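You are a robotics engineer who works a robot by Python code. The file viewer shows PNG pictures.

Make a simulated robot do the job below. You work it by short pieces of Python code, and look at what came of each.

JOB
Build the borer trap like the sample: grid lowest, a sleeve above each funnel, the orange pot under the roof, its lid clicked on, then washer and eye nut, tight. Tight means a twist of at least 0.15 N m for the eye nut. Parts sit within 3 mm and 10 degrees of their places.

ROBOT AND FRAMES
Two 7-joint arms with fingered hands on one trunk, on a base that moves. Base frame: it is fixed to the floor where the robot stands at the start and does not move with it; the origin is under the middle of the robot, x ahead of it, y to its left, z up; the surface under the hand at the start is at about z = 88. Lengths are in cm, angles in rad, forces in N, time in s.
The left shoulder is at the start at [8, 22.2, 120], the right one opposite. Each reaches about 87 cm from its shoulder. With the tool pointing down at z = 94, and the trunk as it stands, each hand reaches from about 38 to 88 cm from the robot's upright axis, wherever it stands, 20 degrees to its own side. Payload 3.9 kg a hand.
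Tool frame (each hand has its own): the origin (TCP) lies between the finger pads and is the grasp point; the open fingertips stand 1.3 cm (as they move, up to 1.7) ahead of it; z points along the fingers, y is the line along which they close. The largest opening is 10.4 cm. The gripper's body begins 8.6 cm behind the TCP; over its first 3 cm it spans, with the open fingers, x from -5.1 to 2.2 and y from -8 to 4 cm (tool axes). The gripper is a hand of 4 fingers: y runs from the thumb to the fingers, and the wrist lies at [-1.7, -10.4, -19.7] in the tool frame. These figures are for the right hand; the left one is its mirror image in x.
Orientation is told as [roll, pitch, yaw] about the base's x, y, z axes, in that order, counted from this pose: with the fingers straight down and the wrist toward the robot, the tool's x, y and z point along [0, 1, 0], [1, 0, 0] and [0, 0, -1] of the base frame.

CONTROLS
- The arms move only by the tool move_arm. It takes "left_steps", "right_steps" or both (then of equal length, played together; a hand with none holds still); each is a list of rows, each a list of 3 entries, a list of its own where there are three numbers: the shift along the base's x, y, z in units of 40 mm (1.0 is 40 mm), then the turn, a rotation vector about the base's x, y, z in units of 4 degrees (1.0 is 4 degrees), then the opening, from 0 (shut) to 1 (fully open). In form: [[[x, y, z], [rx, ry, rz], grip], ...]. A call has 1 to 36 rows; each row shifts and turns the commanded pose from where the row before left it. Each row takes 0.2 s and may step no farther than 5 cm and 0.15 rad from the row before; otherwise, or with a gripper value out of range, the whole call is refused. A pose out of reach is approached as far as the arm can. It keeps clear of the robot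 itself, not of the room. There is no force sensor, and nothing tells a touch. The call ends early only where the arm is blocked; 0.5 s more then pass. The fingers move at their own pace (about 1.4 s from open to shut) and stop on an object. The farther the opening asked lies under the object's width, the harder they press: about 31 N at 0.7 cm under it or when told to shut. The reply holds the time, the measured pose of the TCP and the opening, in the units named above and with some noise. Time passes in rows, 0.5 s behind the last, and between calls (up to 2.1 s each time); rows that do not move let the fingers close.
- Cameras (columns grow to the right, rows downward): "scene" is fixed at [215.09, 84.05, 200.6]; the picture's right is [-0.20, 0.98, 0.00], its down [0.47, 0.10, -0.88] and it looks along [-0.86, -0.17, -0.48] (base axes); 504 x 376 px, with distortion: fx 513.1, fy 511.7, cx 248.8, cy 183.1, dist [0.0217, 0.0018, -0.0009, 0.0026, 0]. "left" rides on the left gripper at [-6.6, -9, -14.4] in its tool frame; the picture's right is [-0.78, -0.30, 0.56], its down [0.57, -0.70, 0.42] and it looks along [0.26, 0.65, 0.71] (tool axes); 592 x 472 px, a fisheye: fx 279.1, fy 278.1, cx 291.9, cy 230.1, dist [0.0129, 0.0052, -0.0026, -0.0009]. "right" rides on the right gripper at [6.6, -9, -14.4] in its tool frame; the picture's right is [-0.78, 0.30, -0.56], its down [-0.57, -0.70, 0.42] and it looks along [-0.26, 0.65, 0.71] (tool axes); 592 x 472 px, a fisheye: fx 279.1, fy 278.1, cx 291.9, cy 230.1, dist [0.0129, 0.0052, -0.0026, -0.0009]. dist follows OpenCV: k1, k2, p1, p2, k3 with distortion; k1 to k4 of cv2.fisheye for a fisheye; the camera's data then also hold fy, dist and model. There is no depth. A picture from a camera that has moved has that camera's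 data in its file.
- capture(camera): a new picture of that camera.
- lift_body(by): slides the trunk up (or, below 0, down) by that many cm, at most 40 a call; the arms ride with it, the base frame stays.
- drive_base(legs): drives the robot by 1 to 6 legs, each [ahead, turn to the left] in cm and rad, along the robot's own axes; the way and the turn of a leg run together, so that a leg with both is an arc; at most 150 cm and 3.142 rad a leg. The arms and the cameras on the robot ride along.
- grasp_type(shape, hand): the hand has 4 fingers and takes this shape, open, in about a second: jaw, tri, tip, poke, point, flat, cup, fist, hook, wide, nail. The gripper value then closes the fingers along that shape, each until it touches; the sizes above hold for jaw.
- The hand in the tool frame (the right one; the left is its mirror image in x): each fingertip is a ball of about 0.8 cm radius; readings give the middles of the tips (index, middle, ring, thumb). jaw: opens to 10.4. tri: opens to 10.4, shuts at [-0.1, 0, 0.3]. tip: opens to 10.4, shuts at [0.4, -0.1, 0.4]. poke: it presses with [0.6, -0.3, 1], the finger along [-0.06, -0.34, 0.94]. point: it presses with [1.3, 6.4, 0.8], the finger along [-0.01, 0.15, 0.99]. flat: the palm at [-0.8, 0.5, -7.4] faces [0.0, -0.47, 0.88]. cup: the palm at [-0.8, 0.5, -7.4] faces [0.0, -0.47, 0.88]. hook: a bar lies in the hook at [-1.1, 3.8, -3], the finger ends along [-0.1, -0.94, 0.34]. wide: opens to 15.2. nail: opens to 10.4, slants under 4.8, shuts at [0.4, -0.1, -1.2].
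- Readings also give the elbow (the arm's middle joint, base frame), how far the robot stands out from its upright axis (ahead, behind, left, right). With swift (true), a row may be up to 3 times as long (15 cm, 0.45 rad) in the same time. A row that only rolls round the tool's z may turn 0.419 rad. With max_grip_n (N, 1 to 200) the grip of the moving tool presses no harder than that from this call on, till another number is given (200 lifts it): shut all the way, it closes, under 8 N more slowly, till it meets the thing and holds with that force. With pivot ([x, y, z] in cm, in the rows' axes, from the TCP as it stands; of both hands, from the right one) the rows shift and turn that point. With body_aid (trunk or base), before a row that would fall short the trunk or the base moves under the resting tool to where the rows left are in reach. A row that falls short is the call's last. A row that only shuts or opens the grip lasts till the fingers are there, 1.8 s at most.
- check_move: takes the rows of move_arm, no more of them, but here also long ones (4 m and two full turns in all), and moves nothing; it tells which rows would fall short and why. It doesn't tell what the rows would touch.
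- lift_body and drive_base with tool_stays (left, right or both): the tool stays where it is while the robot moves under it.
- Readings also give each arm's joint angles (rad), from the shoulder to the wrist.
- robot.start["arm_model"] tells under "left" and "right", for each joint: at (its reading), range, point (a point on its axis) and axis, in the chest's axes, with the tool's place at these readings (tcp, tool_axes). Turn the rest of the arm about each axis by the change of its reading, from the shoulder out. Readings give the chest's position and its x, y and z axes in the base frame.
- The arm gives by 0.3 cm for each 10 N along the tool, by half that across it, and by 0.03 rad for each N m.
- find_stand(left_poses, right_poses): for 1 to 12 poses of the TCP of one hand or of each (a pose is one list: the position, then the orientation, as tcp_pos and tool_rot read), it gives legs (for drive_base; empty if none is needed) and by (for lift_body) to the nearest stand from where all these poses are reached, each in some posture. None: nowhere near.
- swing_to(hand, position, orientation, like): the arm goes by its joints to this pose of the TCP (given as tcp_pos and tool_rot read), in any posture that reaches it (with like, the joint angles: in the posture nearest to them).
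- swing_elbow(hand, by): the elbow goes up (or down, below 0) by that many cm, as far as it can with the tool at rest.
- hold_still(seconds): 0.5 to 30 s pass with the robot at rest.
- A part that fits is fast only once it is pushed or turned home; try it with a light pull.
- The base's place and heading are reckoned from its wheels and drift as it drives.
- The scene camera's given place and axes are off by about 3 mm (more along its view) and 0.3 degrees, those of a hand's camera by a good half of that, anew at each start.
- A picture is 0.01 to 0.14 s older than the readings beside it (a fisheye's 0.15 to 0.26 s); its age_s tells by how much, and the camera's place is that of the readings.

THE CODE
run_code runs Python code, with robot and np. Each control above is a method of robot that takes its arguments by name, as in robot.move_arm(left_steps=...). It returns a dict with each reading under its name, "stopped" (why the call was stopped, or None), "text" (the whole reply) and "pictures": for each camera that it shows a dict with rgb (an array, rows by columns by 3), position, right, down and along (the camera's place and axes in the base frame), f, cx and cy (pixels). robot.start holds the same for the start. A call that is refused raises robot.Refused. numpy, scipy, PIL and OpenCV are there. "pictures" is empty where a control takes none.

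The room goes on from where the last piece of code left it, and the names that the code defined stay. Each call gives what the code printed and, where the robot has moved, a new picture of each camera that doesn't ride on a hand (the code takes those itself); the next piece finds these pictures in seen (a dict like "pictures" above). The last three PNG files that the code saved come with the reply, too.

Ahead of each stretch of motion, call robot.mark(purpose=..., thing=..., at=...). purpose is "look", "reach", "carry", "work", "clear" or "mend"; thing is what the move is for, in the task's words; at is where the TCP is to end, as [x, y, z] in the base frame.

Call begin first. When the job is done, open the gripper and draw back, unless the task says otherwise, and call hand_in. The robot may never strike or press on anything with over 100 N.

Request:
begin()

```text
The code runs in /workdir/runs/start0.
clock: 0.0
left_tcp_pos: [47.3, 39.14, 129.64]
left_tool_rot: [0.001, -0.001, 0.0]
left_gripper_width: 10.35
left_shape: jaw
left_fingertips: [[-1.13, 5.88, 0.32], [1.15, 6.01, 0.38], [3.5, 5.98, 0.0], [0.03, -6.07, 0.05]]
left_joint angles: [0.503, 1.641, 0.325, 1.962, 1.646, -1.717, 0.545]
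left_elbow: [13.07, 50.46, 124.79]
right_tcp_pos: [55.43, -5.13, 131.84]
right_tool_rot: [0.0, 0.0, 0.0]
right_gripper_width: 10.34
right_shape: jaw
right_fingertips: [[1.18, 5.83, 0.28], [-1.02, 6.03, 0.41], [-3.51, 5.93, 0.07], [0.02, -6.03, 0.08]]
right_joint angles: [1.782, 0.897, -0.812, 1.403, -1.848, 1.815, -2.328]
right_elbow: [33.08, -33.01, 133.21]
trunk travel left (down, up): [-65.0, 29.0]
robot x, y, heading: [0.36, -0.01, -0.003]
stands out: [63.2, 23.5, 57.0, 41.1]
chest position: [0.12, -0.02, 119.71]
chest axes: [[1.0, 0.0, -0.0002], [0.0, 1.0, -0.0001], [0.0002, 0.0001, 1.0]]
at 0 s; pictures: scene
```

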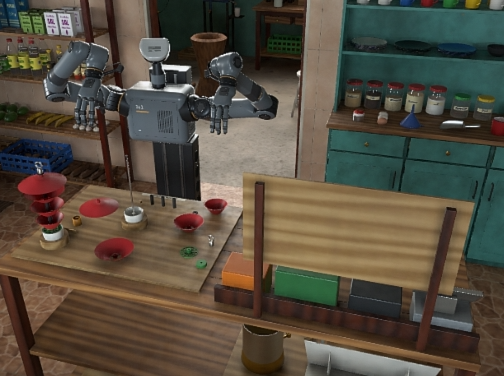

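```python
import numpy as np, cv2
from PIL import Image
print(robot.start.keys())
print(robot.start['text'] if 'text' in robot.start else '')
print(robot.start['arm_model'])
def save(p,name,scale=1,crop=None):
    a=p['rgb']
    if crop: a=a[crop[1]:crop[3],crop[0]:crop[2]]
    im=Image.fromarray(a)
    if scale!=1: im=im.resize((int(im.width*scale),int(im.height*scale)),Image.BICUBIC)
    im.save(name)
s=robot.capture(camera='scene'); print(s.keys()); S0=s['pictures']['scene']
print({k:v for k,v in S0.items() if k!='rgb'})
L0=robot.capture(camera='left')['pictures']['left']
R0=robot.capture(camera='right')['pictures']['right']
print({k:v for k,v in R0.items() if k!='rgb'})
save(S0,'s.png',5,(0,140,260,310))
save(L0,'l.png',2);save(R0,'r.png',2)
```

```text
dict_keys(['stopped', 'text', 'clock', 'left_tcp_pos', 'left_tool_rot', 'left_gripper_width', 'left_shape', 'left_fingertips', 'left_joint angles', 'left_elbow', 'right_tcp_pos', 'right_tool_rot', 'right_gripper_width', 'right_shape', 'right_fingertips', 'right_joint angles', 'right_elbow', 'trunk travel left (down, up)', 'robot x, y, heading', 'stands out', 'chest position', 'chest axes', 'pictures', 'arm_model'])
clock: 0.0
left_tcp_pos: [47.3, 39.14, 129.64]
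left_tool_rot: [0.001, -0.001, 0.0]
left_gripper_width: 10.35
left_shape: jaw
left_fingertips: [[-1.13, 5.88, 0.32], [1.15, 6.01, 0.38], [3.5, 5.98, 0.0], [0.03, -6.07, 0.05]]
left_joint angles: [0.503, 1.641, 0.325, 1.962, 1.646, -1.717, 0.545]
left_elbow: [13.07, 50.46, 124.79]
right_tcp_pos: [55.43, -5.13, 131.84]
right_tool_rot: [0.0, 0.0, 0.0]
right_gripper_width: 10.34
right_shape: jaw
right_fingertips: [[1.18, 5.83, 0.28], [-1.02, 6.03, 0.41], [-3.51, 5.93, 0.07], [0.02, -6.03, 0.08]]
right_joint angles: [1.782, 0.897, -0.812, 1.403, -1.848, 1.815, -2.328]
right_elbow: [33.08, -33.01, 133.21]
trunk travel left (down, up): [-65.0, 29.0]
robot x, y, heading: [0.36, -0.01, -0.003]
stands out: [63.2, 23.5, 57.0, 41.1]
chest position: [0.12, -0.02, 119.71]
chest axes: [[1.0, 0.0, -0.0002], [0.0, 1.0, -0.0001], [0.0002, 0.0001, 1.0]]
{'left': {'at': [0.50283, 1.64113, 0.32481, 1.96262, 1.64532, -1.7181, 0.54472], 'range': [[-1.15192, 2.96706], [-0.40143, 2.56563], [-2.56563, 2.56563], [0.03491, 2.51327], [-2.86234, 2.86234], [-2.00713, 2.00713], [-3.00197, 3.00197]], 'point': [[6.98, 15.34, 0.01], [7.97, 22.22, 0.25], [8.92, 30.8, 1.1], [13.17, 50.39, 5.21], [20.65, 47.35, 13.13], [36.8, 40.73, 29.56], [40.11, 40.73, 25.17]], 'axis': [[0.0001, -0.9553, -0.2956], [0.8761, -0.1425, 0.4605], [-0.1097, -0.9892, -0.0974], [0.7245, -0.0125, -0.6892], [-0.5871, 0.5128, -0.6265], [-0.4141, -0.8551, -0.3118], [-0.6019, 0.0003, 0.7986]], 'slides': [False, False, False, False, False, False, False], 'tcp': [47.25, 39.05, 9.91], 'tool_axes': [[0.0004, 1.0, -0.0001], [1.0, -0.0004, 0.0001], [0.0001, -0.0001, -1.0]]}, 'right': {'at': [1.78146, 0.89675, -0.8121, 1.4029, -1.84813, 1.81532, -2.32809], 'range': [[-1.15192, 2.96706], [-0.40143, 2.56563], [-2.56563, 2.56563], [0.03491, 2.51327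], [-2.86234, 2.86234], [-2.00713, 2.00713], [-3.00197, 3.00197]], 'point': [[6.98, -15.37, 0.01], [8.99, -21.58, 2.38], [16.0, -25.8, 5.25], [33.13, -33.26, 13.59], [39.6, -27.39, 20.78], [44.98, -6.82, 31.87], [48.29, -6.82, 27.48]], 'axis': [[-0.0001, -0.9554, 0.2954], [0.2092, -0.2889, -0.9342], [0.8088, -0.4858, 0.3314], [-0.53, -0.3579, 0.7688], [0.3864, 0.705, 0.5947], [-0.5809, 0.6869, -0.4368], [0.6016, 0.0007, -0.7988]], 'slides': [False, False, False, False, False, False, False], 'tcp': [55.42, -5.13, 12.21], 'tool_axes': [[-0.0005, 1.0, 0.0004], [1.0, 0.0005, -0.0003], [-0.0003, 0.0004, -1.0]]}}
dict_keys(['stopped', 'text', 'taken', 'pictures'])
{'position': array([215.09,  84.05, 200.6 ]), 'right': array([-0.199,  0.98 ,  0.   ]), 'down': array([ 0.4719,  0.0958, -0.8764]), 'along': array([-0.8589, -0.1744, -0.4816]), 'f': 513.1, 'cx': 248.8, 'cy': 183.1, 'fy': 511.7, 'dist': array([ 0.0217,  0.0018, -0.0009,  0.0026,  0.    ]), 'model': 'radial', 'age_s': 0.099}
{'position': array([ 46.61,   1.61, 146.2 ]), 'right': array([ 0.2968, -0.7761,  0.5565]), 'down': array([-0.7012, -0.5727, -0.4247]), 'along': array([ 0.6483, -0.2641, -0.7141]), 'f': 279.1, 'cx': 291.9, 'cy': 230.1, 'fy': 278.1, 'dist': array([ 0.0129,  0.0052, -0.0026, -0.0009]), 'model': 'fisheye', 'age_s': 0.186}
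at 0 s; pictures: s.png, l.png, r.png
```

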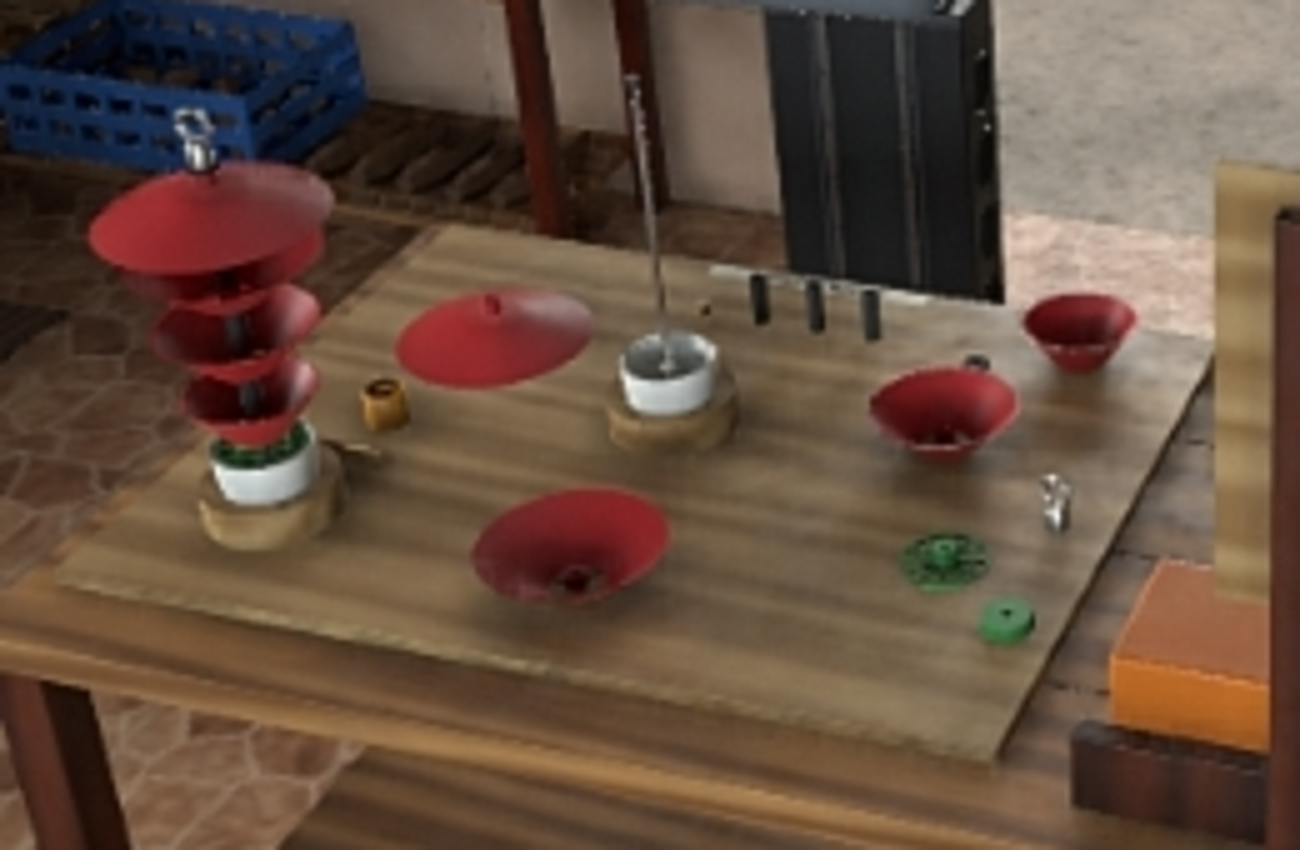

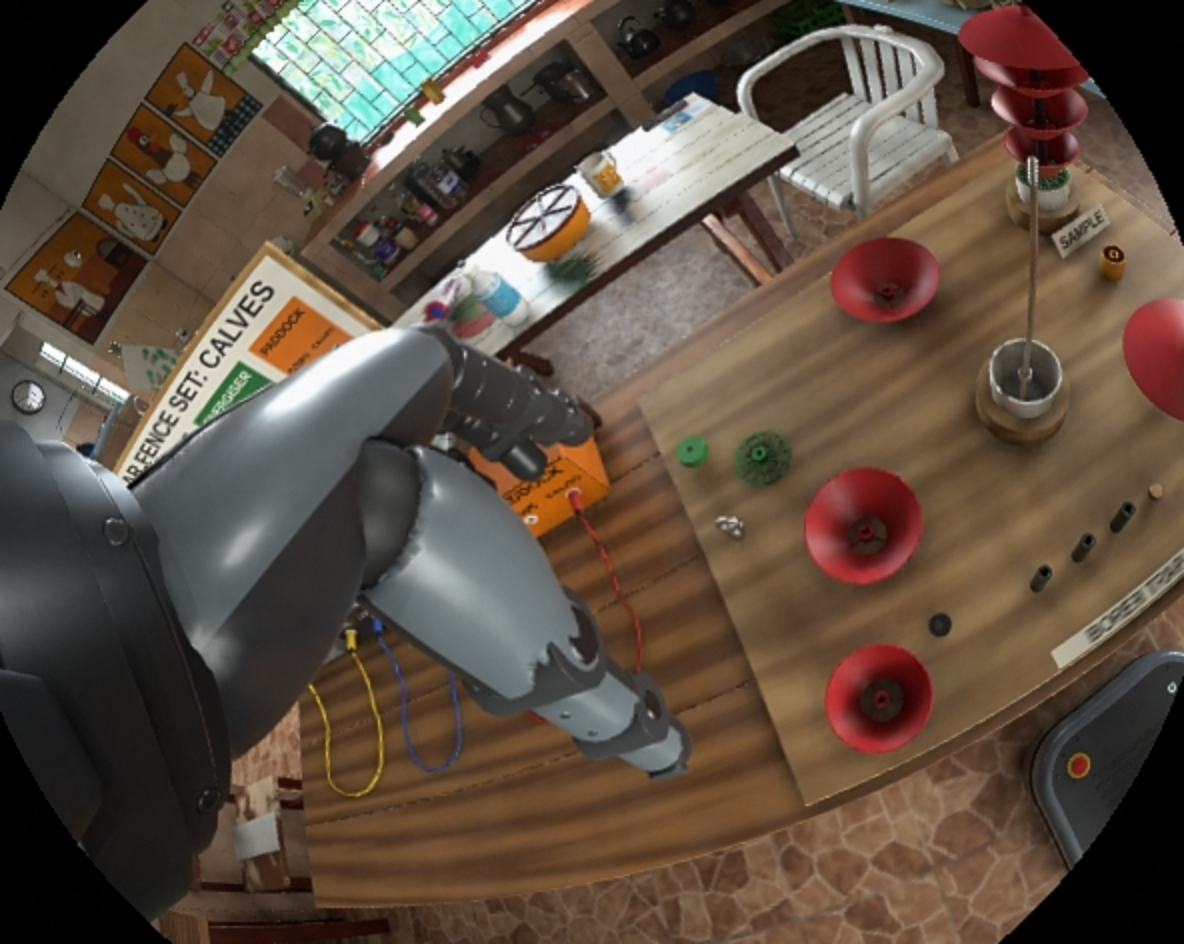

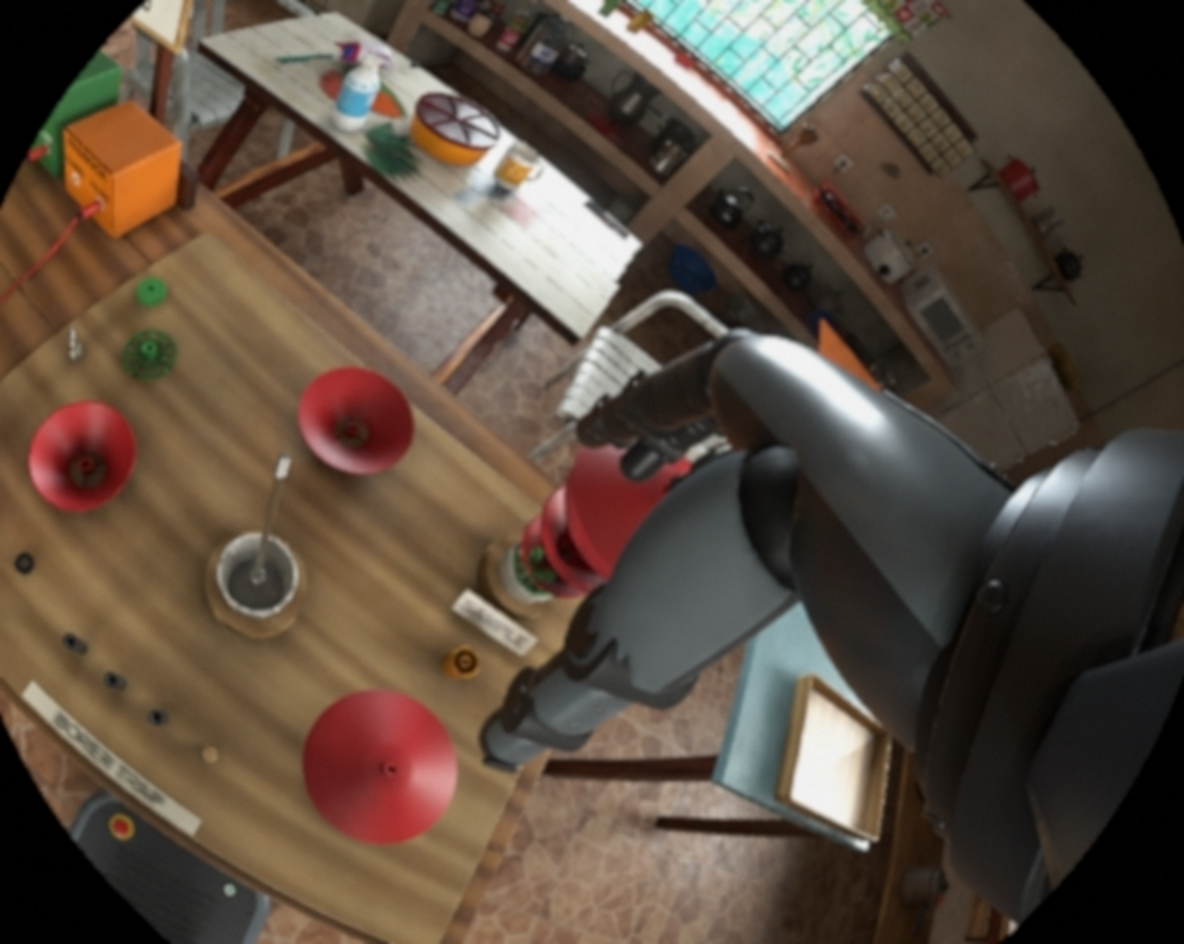

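```python
def cap(cam,n=1):
    ps=[robot.capture(camera=cam)['pictures'][cam] for _ in range(n)]
    p=dict(ps[-1]); p['rgb']=np.clip(np.mean([q['rgb'].astype(float) for q in ps],0)+.5,0,255).astype(np.uint8)
    for k in ['position','right','down','along']:
        p[k]=np.mean([q[k] for q in ps],0)
    return p
def KR(p):
    K=np.array([[p['f'],0,p['cx']],[0,p['fy'],p['cy']],[0,0,1.]])
    R=np.array([p['right'],p['down'],p['along']],float)
    U,_,Vt=np.linalg.svd(R); R=U@Vt
    return K,R
def ray(p,u,v):
    K,R=KR(p)
    if p['model']=='fisheye':
        x=(u-p['cx'])/p['f'];y=(v-p['cy'])/p['fy'];td=np.hypot(x,y);t=td;k=p['dist']
        for _ in range(20): t=td/(1+k[0]*t**2+k[1]*t**4+k[2]*t**6+k[3]*t**8)
        d=np.array([np.sin(t)*x/max(td,1e-9),np.sin(t)*y/max(td,1e-9),np.cos(t)])
    else:
        q=cv2.undistortPoints(np.array([[[u,v]]],float),K,np.array(p['dist']))[0,0]
        d=np.array([q[0],q[1],1.]);d/=np.linalg.norm(d)
    return np.array(p['position'],float),R.T@d
def proj(p,P):
    K,R=KR(p);P=np.asarray(P,float);one=P.ndim==1;P=P.reshape(-1,3)
    c=(P-p['position'])@R.T
    if p['model']=='fisheye':
        r=np.hypot(c[:,0],c[:,1]);t=np.arctan2(r,c[:,2]);k=p['dist']
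        td=t*(1+k[0]*t**2+k[1]*t**4+k[2]*t**6+k[3]*t**8)
        o=np.stack([p['cx']+p['f']*td*c[:,0]/np.maximum(r,1e-9),p['cy']+p['fy']*td*c[:,1]/np.maximum(r,1e-9)],1)
    else:
        o=cv2.projectPoints(c,np.zeros(3),np.zeros(3),K,np.array(p['dist']))[0][:,0]
    return o[0] if one else o
def onz(p,u,v,z):
    o,d=ray(p,u,v);return o+d*(z-o[2])/d[2]
def tri(*obs):
    A=np.zeros((3,3));b=np.zeros(3);rs=[]
    for p,u,v in obs:
        o,d=ray(p,u,v);M=np.eye(3)-np.outer(d,d);A+=M;b+=M@o;rs.append((o,M))
    X=np.linalg.solve(A,b)
    return X,[round(float(np.linalg.norm(M@(X-o))),2) for o,M in rs]
from PIL import ImageDraw
def zoom(p,crop,scale,name=None,pts=None,grid=10,lines=None,gamma=1):
    x0,y0,x1,y1=crop
    a=p['rgb']
    if gamma!=1: a=(255*(a/255.)**gamma).astype(np.uint8)
    im=Image.fromarray(a).crop((x0,y0,x1,y1)).resize(((x1-x0)*scale,(y1-y0)*scale),Image.BICUBIC)
    d=ImageDraw.Draw(im)
    f=lambda u,v:((u-x0+.5)*scale,(v-y0+.5)*scale)
    if grid:
        for u in range(-(-x0//grid)*grid,x1,grid):
            X=f(u,0)[0];d.line([X,0,X,6],fill='yellow');d.text((X+2,6),str(u),fill='yellow')
        for v in range(-(-y0//grid)*grid,y1,grid):
            Y=f(0,v)[1];d.line([0,Y,6,Y],fill='yellow');d.text((8,Y-5),str(v),fill='yellow')
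    if pts is not None:
        for P in pts:
            u,v=proj(p,P) if len(P)==3 else P
            X,Y=f(u,v);d.ellipse([X-2,Y-2,X+2,Y+2],outline='cyan')
    if lines is not None:
        for Ln in lines:
            q=proj(p,np.array(Ln));d.line([f(*x) for x in q],fill='cyan',width=1)
    if name: im.save(name)
    return im
np.set_printoptions(precision=2,suppress=True)
S0=cap('scene',6);L0=cap('left',6);R0=cap('right',6)
zoom(S0,(10,150,100,260),10,'a.png',gamma=.7)
zoom(L0,(460,0,592,160),7,'b.png',gamma=.7)
zoom(L0,(330,190,592,390),5,'c.png',gamma=.8)
```

```text
at 0 s; pictures: a.png, b.png, c.png
```

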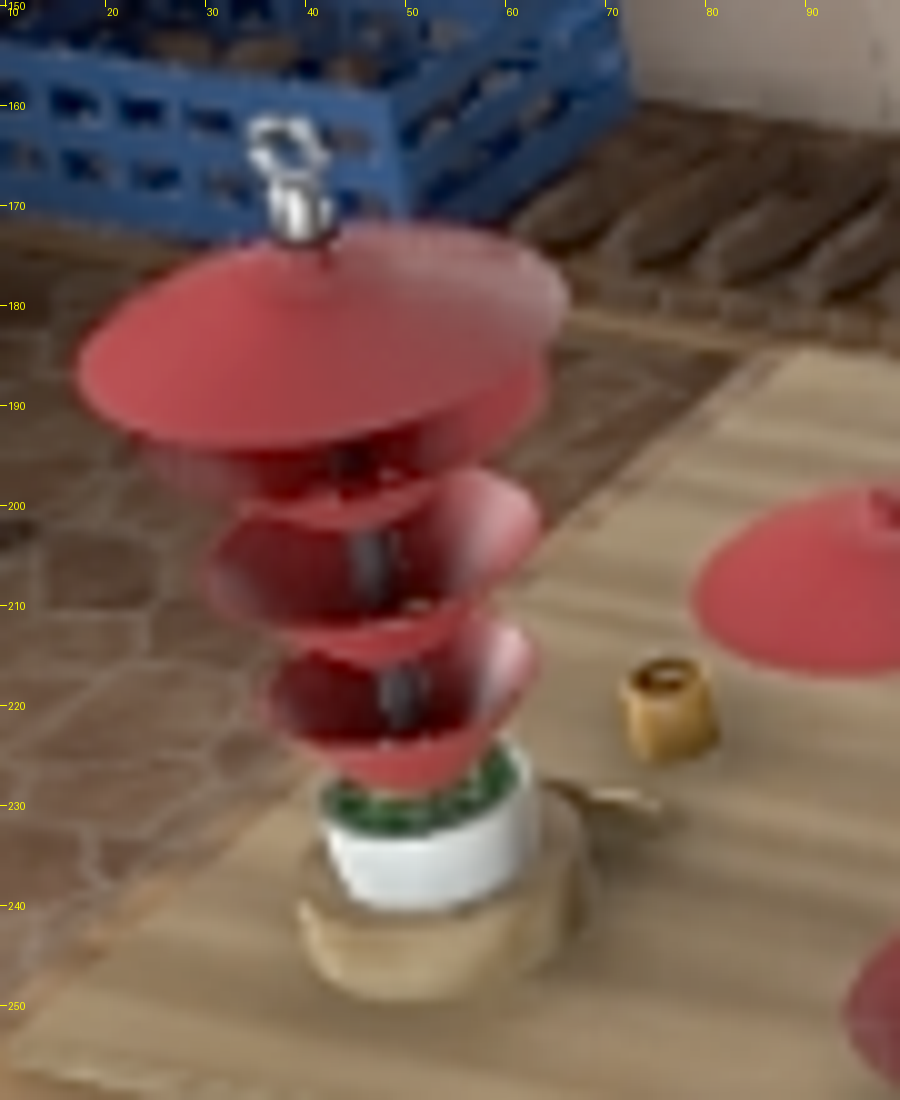

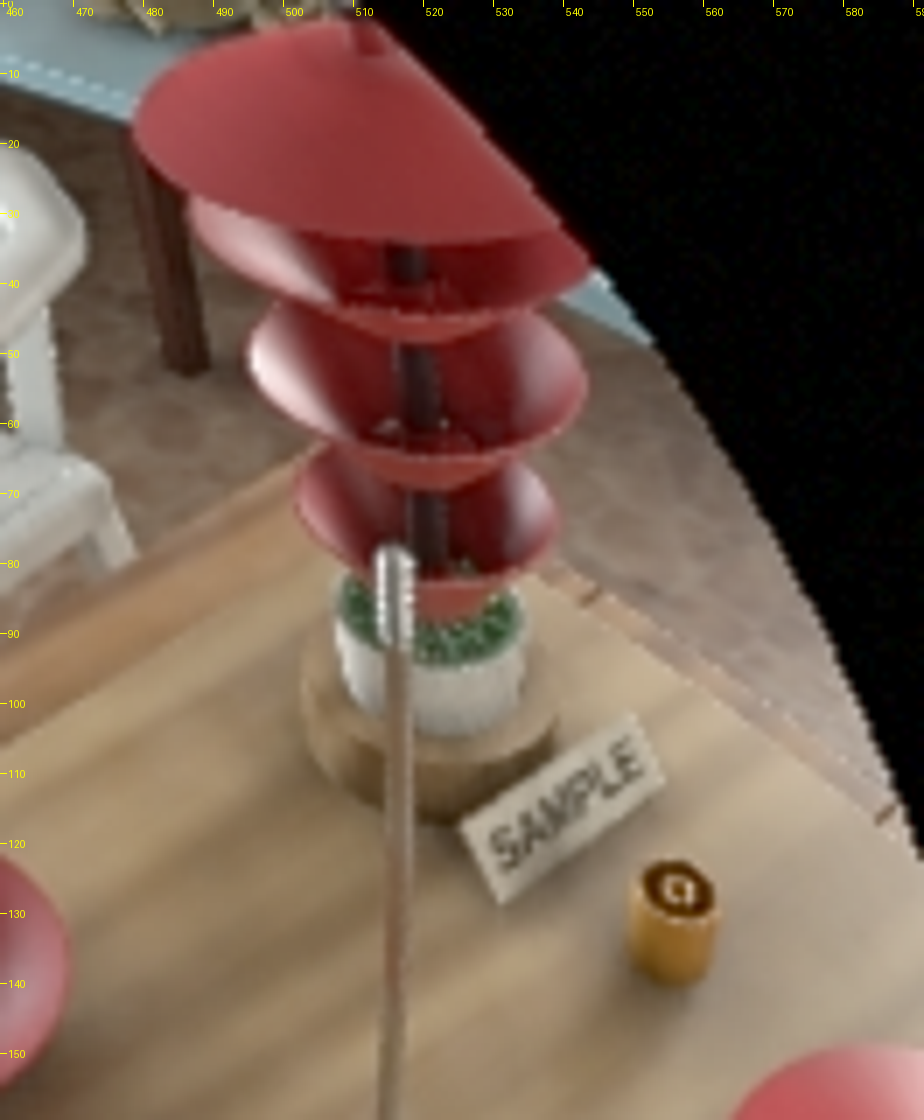

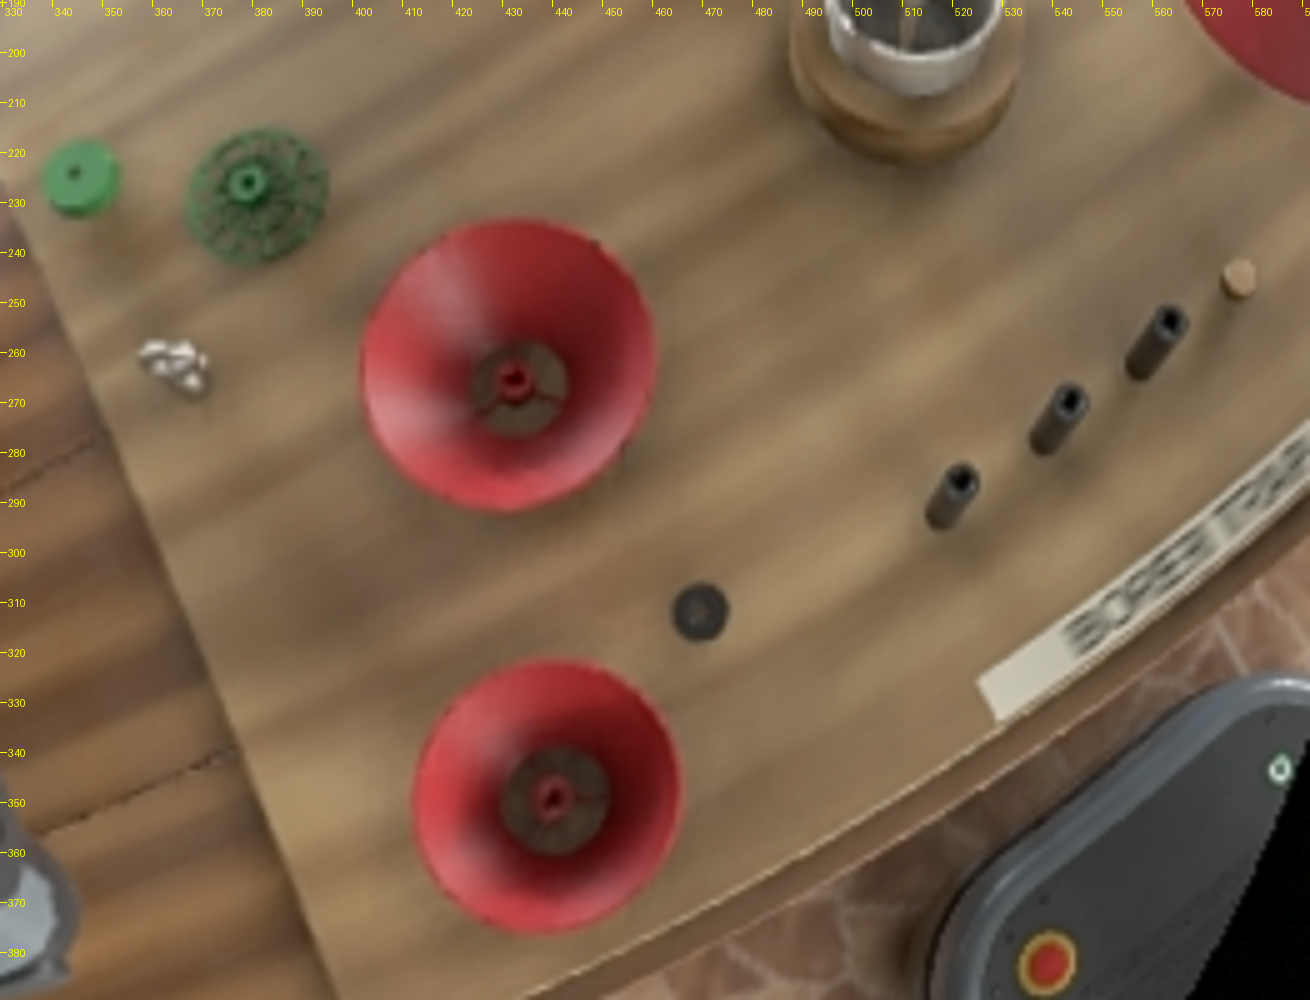

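```python
zoom(S0,(110,145,250,280),9,'a.png',gamma=.8)
zoom(R0,(0,130,260,430),4,'b.png',gamma=.8)
zoom(L0,(400,60,592,230),6,'c.png',gamma=.8)
```

```text
at 0 s; pictures: a.png, b.png, c.png
```

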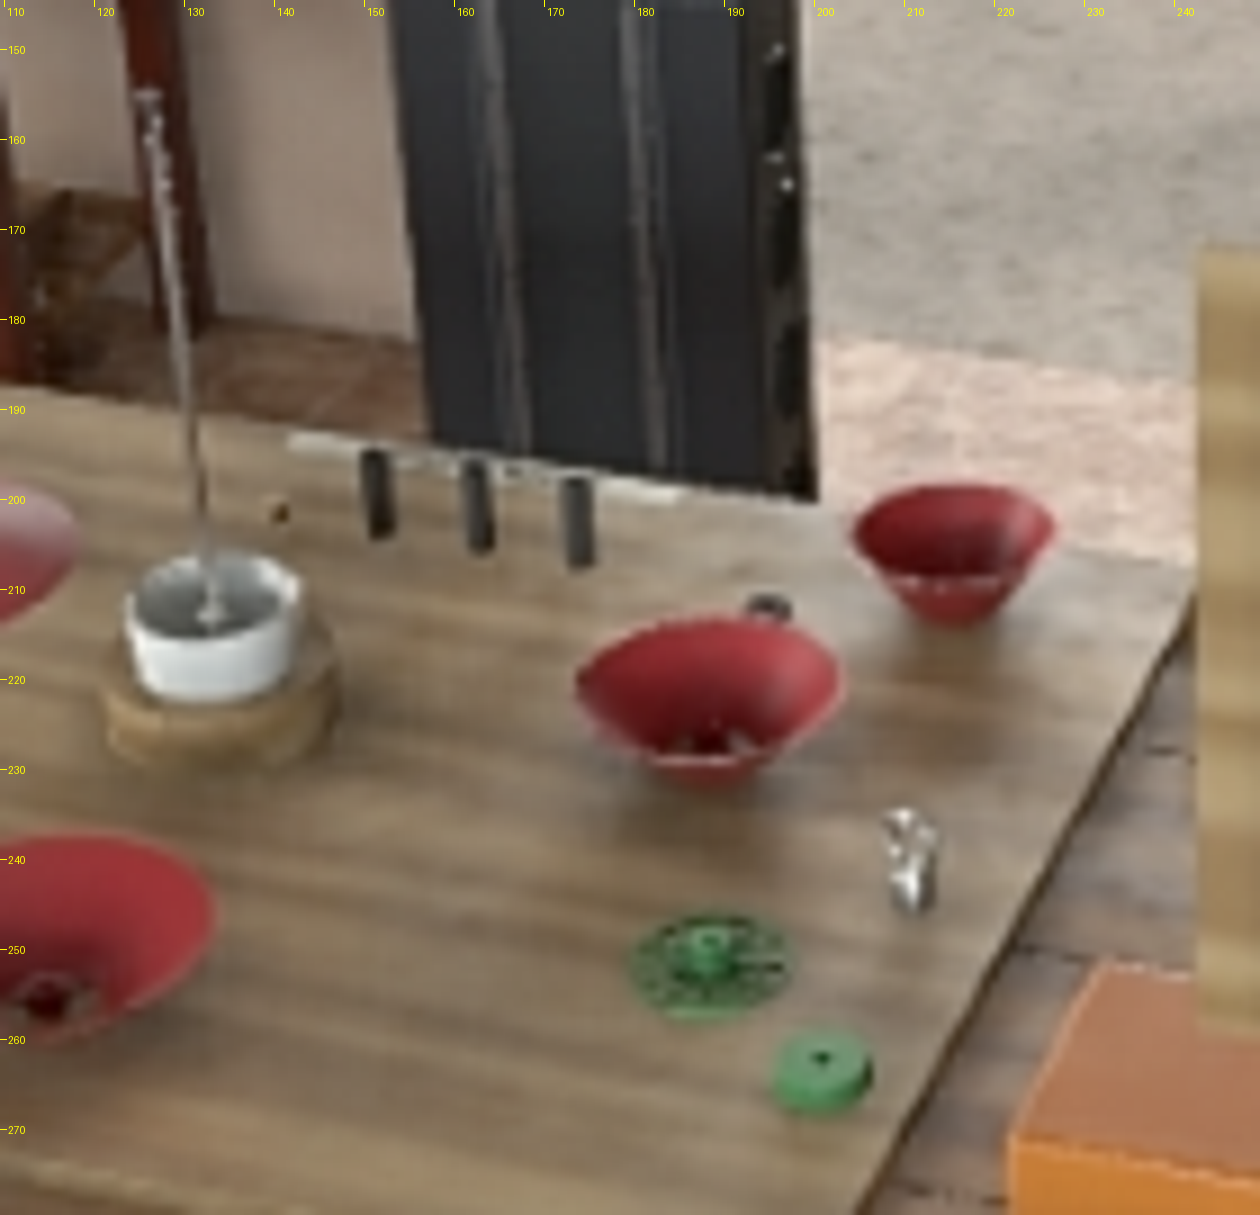

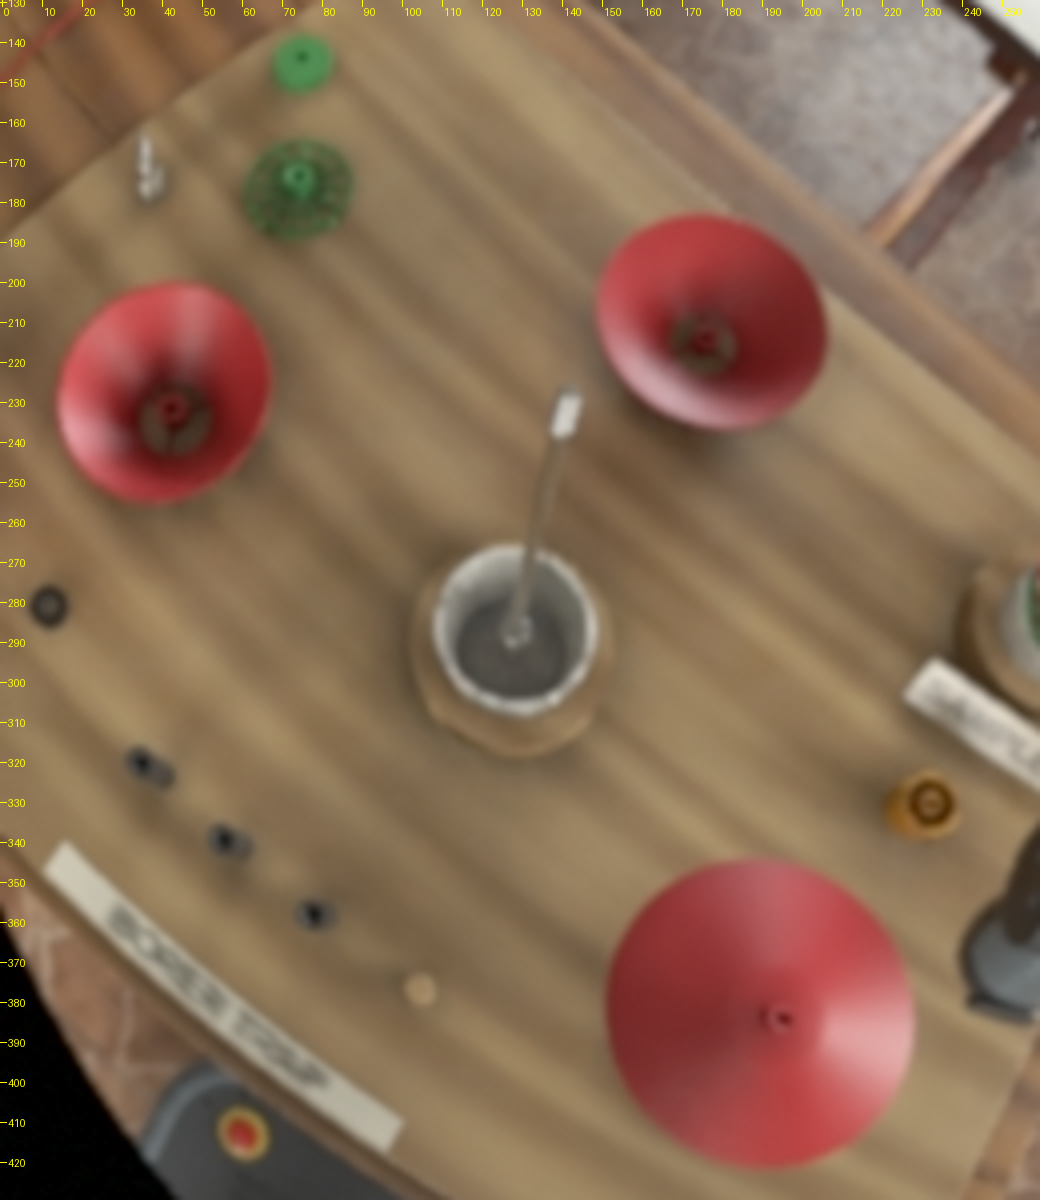

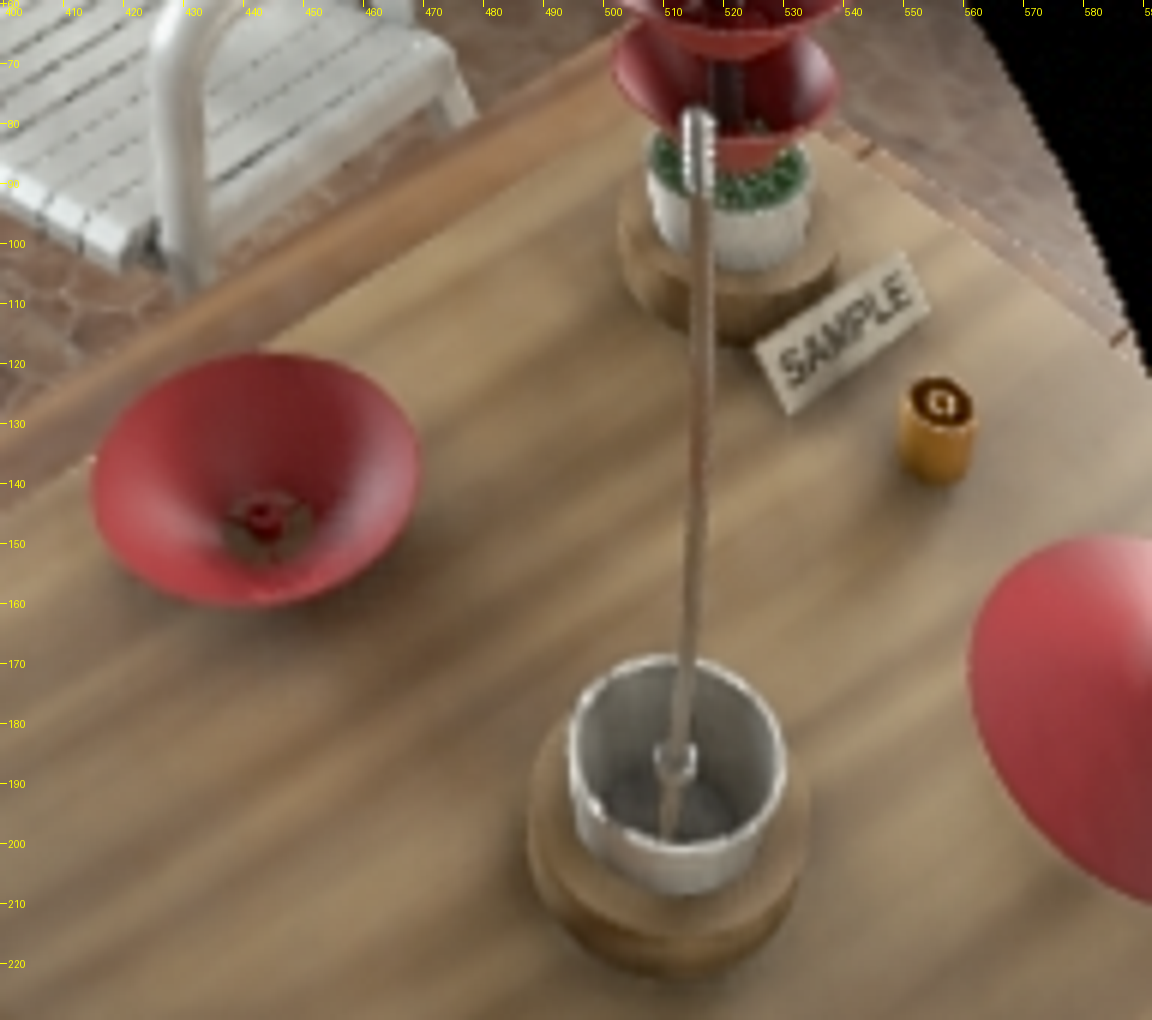

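```python
F={'lid':[(L0,344.3,224.1),(R0,75,143.8),(S0,200.9,262.1)],
'grid':[(L0,379.1,226.1),(R0,74,173.5),(S0,188.3,249.2)],
'med':[(L0,432.5,265.1),(R0,42.5,231.8)],
'washer':[(L0,469.5,311.9),(R0,11.8,281.3),(S0,194.9,212)],
's1':[(L0,521.9,285.5),(R0,34.8,320.3),(S0,173.6,198)],
's2':[(L0,543.7,269.5),(R0,55.8,339.5),(S0,162.4,196.4)],
's3':[(L0,563.5,253.3),(R0,78,358.3),(S0,151.2,195)],
'peg':[(L0,577.5,244.9),(R0,104.5,377)],
'large':[(L0,443.7,145.3),(R0,176,214.5)],
'pot':[(L0,556.3,126.5),(R0,232.3,330.3),(S0,76.2,217.2)],
'rodtop':[(L0,515.7,78.7),(R0,142,228.8),(S0,125.9,154.8)],
'collar':[(L0,512,185.8),(R0,128.5,287),(S0,132.9,212.3)],
}
for k,o in F.items():
    print(k,*tri(*o), '  LR:',*tri(*o[:2]))
zoom(S0,(60,185,140,270),12,'a.png',gamma=.8)
zoom(L0,(330,205,400,275),14,'b.png',gamma=.8)
zoom(R0,(200,200,350,350),7,'c.png',gamma=.7)
```

```text
lid [78.25 39.38 90.62] [0.14, 0.08, 0.11]   LR: [78.35 39.51 90.46] [0.08, 0.08]
grid [72.08 32.89 90.79] [0.16, 0.15, 0.11]   LR: [72.06 32.95 90.79] [0.14, 0.14]
med [57.57 28.44 90.63] [0.24, 0.24]   LR: [57.57 28.44 90.63] [0.24, 0.24]
washer [45.94 27.37 89.83] [0.28, 0.29, 0.05]   LR: [45.96 27.43 89.55] [0.28, 0.28]
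s1 [43.51 17.71 93.92] [0.28, 0.31, 0.04]   LR: [43.52 17.7  93.77] [0.29, 0.29]
s2 [43.18 12.75 93.92] [0.32, 0.34, 0.05]   LR: [43.19 12.72 93.76] [0.33, 0.33]
s3 [42.87  7.78 93.88] [0.32, 0.32, 0.01]   LR: [42.87  7.79 93.91] [0.32, 0.32]
peg [42.42  2.43 90.31] [0.35, 0.35]   LR: [42.42  2.43 90.31] [0.35, 0.35]
large [79.64  8.18 90.76] [0.16, 0.16]   LR: [79.64  8.18 90.76] [0.16, 0.16]
pot [ 63.15 -15.13  92.7 ] [0.31, 0.38, 0.24]   LR: [ 62.87 -14.66  93.27] [0.28, 0.28]
rodtop [ 58.61   6.6  119.67] [0.13, 0.13, 0.02]   LR: [ 58.58   6.62 119.71] [0.13, 0.13]
collar [58.75  6.64 95.03] [0.25, 0.26, 0.15]   LR: [58.65  6.76 95.25] [0.23, 0.23]
at 0 s; pictures: a.png, b.png, c.png
```

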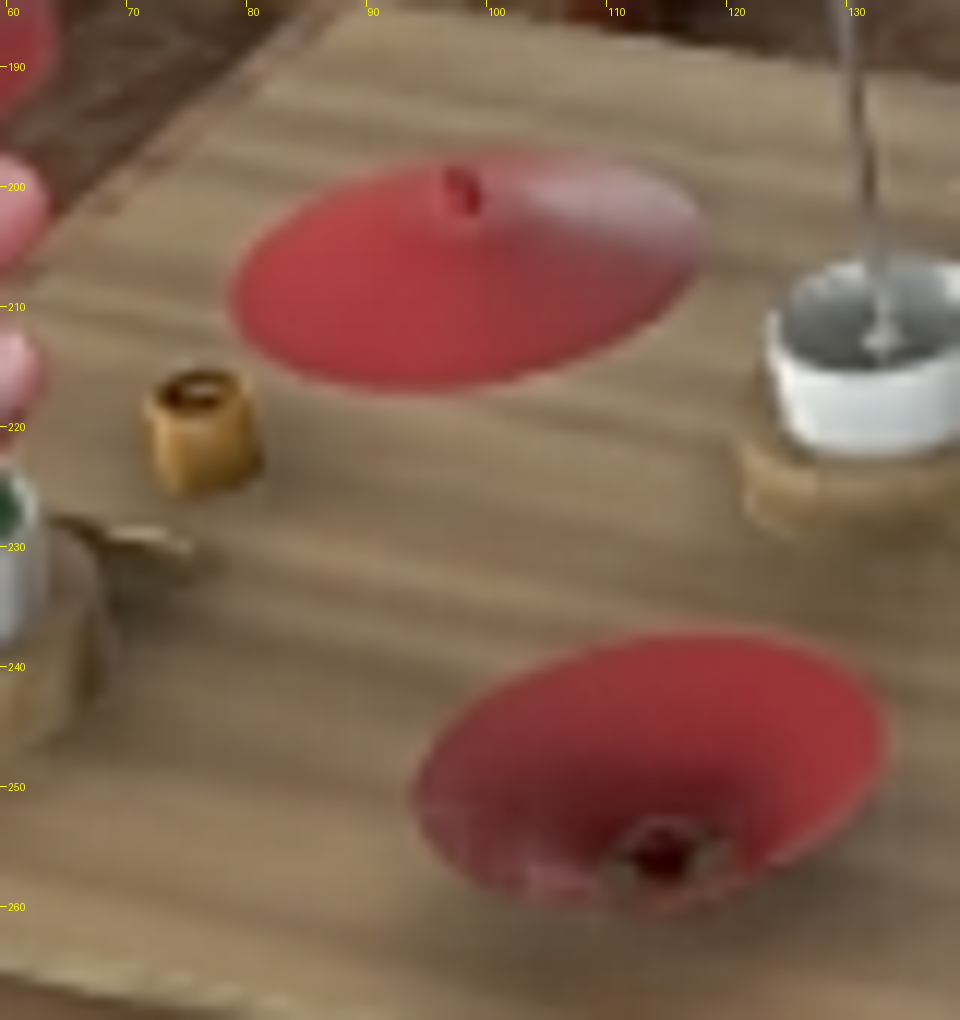

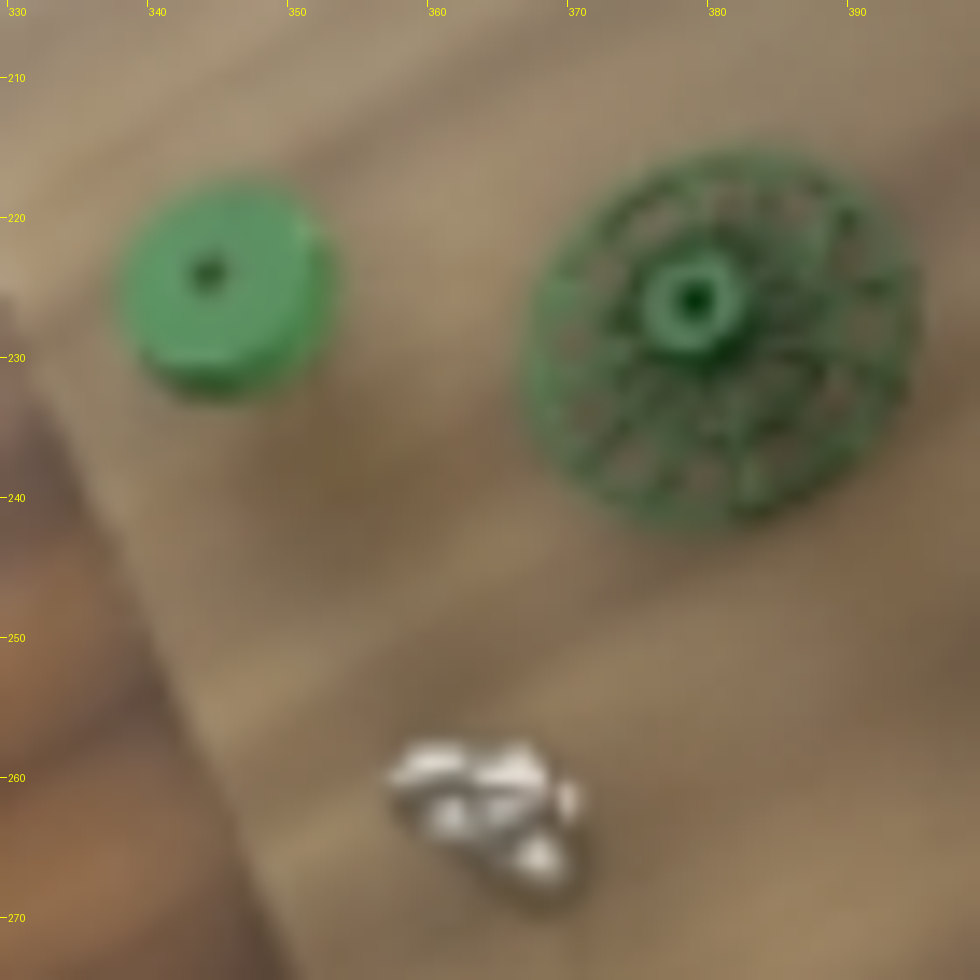

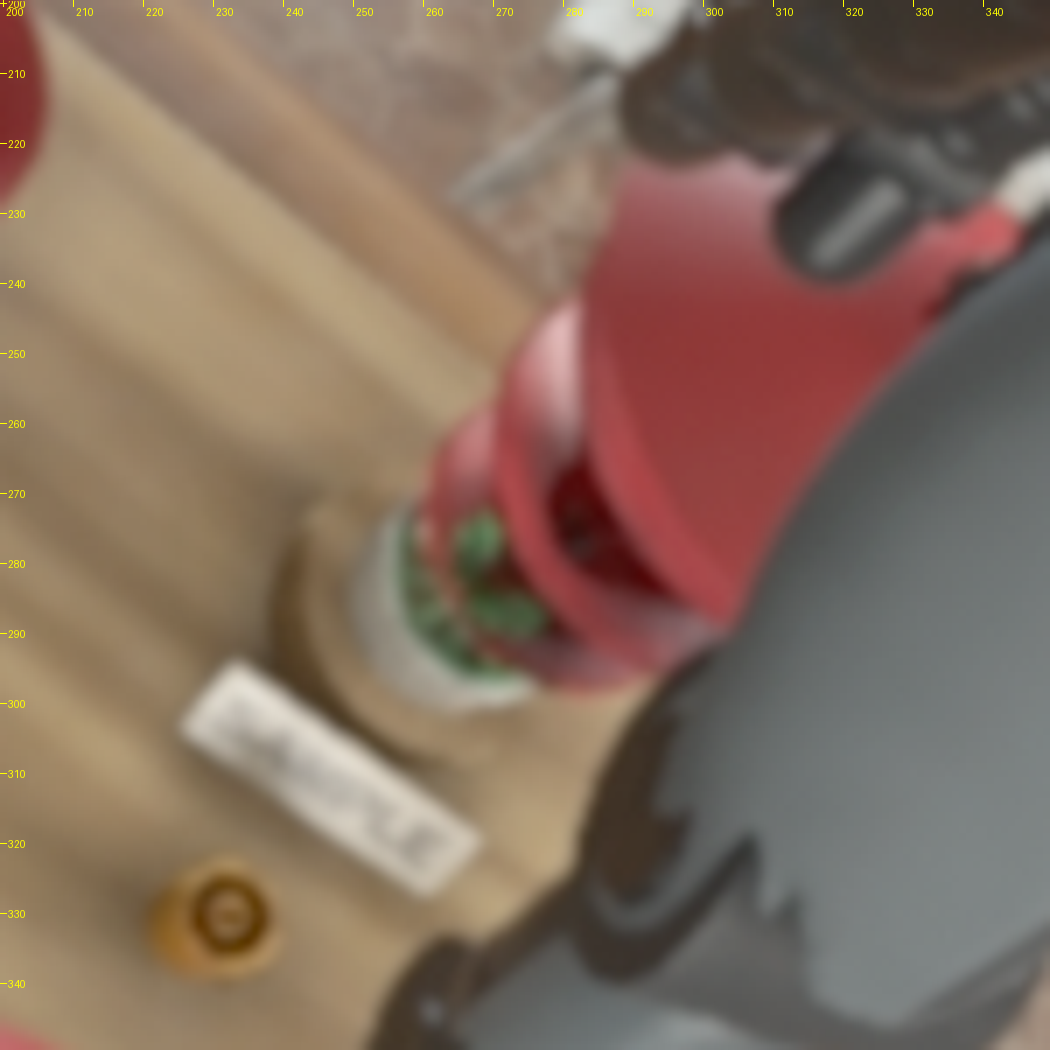

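```python
np.set_printoptions(precision=4,suppress=True)
ps=[robot.capture(camera='left') for _ in range(4)]
for r in ps:
    p=r['pictures']['left'];print(p['position'],p['right'],p['along'],p['age_s'])
print(ps[0]['text'], ps[0]['taken'])
a=np.array([r['pictures']['left']['rgb'] for r in ps],float);print(a.std(0).mean())
ps=[robot.capture(camera='right') for _ in range(3)]
for r in ps:
    p=r['pictures']['right'];print(p['position'],p['right'],p['along'],p['age_s'])
a=np.array([r['pictures']['right']['rgb'] for r in ps],float);print(a.std(0).mean())
r=robot.check_move(left_steps=[[[0,0,0],[0,0,0],1]]);print(r)
import scipy,os;print(scipy.__version__,cv2.__version__,os.cpu_count(),hasattr(cv2,'SIFT_create'))
print([m for m in dir(robot) if not m.startswith('_')])
zoom(S0,(30,25,290,145),5,'a.png',gamma=.7)
```

```text
[ 38.22  32.57 143.95] [-0.2971 -0.7759 -0.5567] [ 0.6478  0.2646 -0.7144] 0.189
[ 38.22  32.57 143.95] [-0.2971 -0.7759 -0.5567] [ 0.6478  0.2646 -0.7144] 0.189
[ 38.22  32.57 143.95] [-0.2971 -0.7759 -0.5567] [ 0.6478  0.2646 -0.7144] 0.189
[ 38.22  32.57 143.95] [-0.2971 -0.7759 -0.5567] [ 0.6478  0.2646 -0.7144] 0.189
taken 
2.2570386903733493
[ 46.61   1.61 146.2 ] [ 0.2968 -0.7761  0.5565] [ 0.6483 -0.2641 -0.7141] 0.186
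[ 46.61   1.61 146.2 ] [ 0.2968 -0.7761  0.5565] [ 0.6483 -0.2641 -0.7141] 0.186
[ 46.61   1.61 146.2 ] [ 0.2968 -0.7761  0.5565] [ 0.6483 -0.2641 -0.7141] 0.186
1.179360699635496
{'stopped': None, 'text': 'every row is in reach\nleft fingertips at the last pose, as now bent (base frame): [[53.2, 37.9, 129.3], [53.3, 40.2, 129.2], [53.3, 42.6, 129.6], [41.3, 39.1, 129.5]]', 'every row is in reach': '', 'left fingertips at the last pose, as now bent (base frame)': [[53.2, 37.9, 129.3], [53.3, 40.2, 129.2], [53.3, 42.6, 129.6], [41.3, 39.1, 129.5]], 'pictures': {}}
1.16.1 4.12.0 2 True
['Refused', 'start']
at 0 s; pictures: scene, a.png
```

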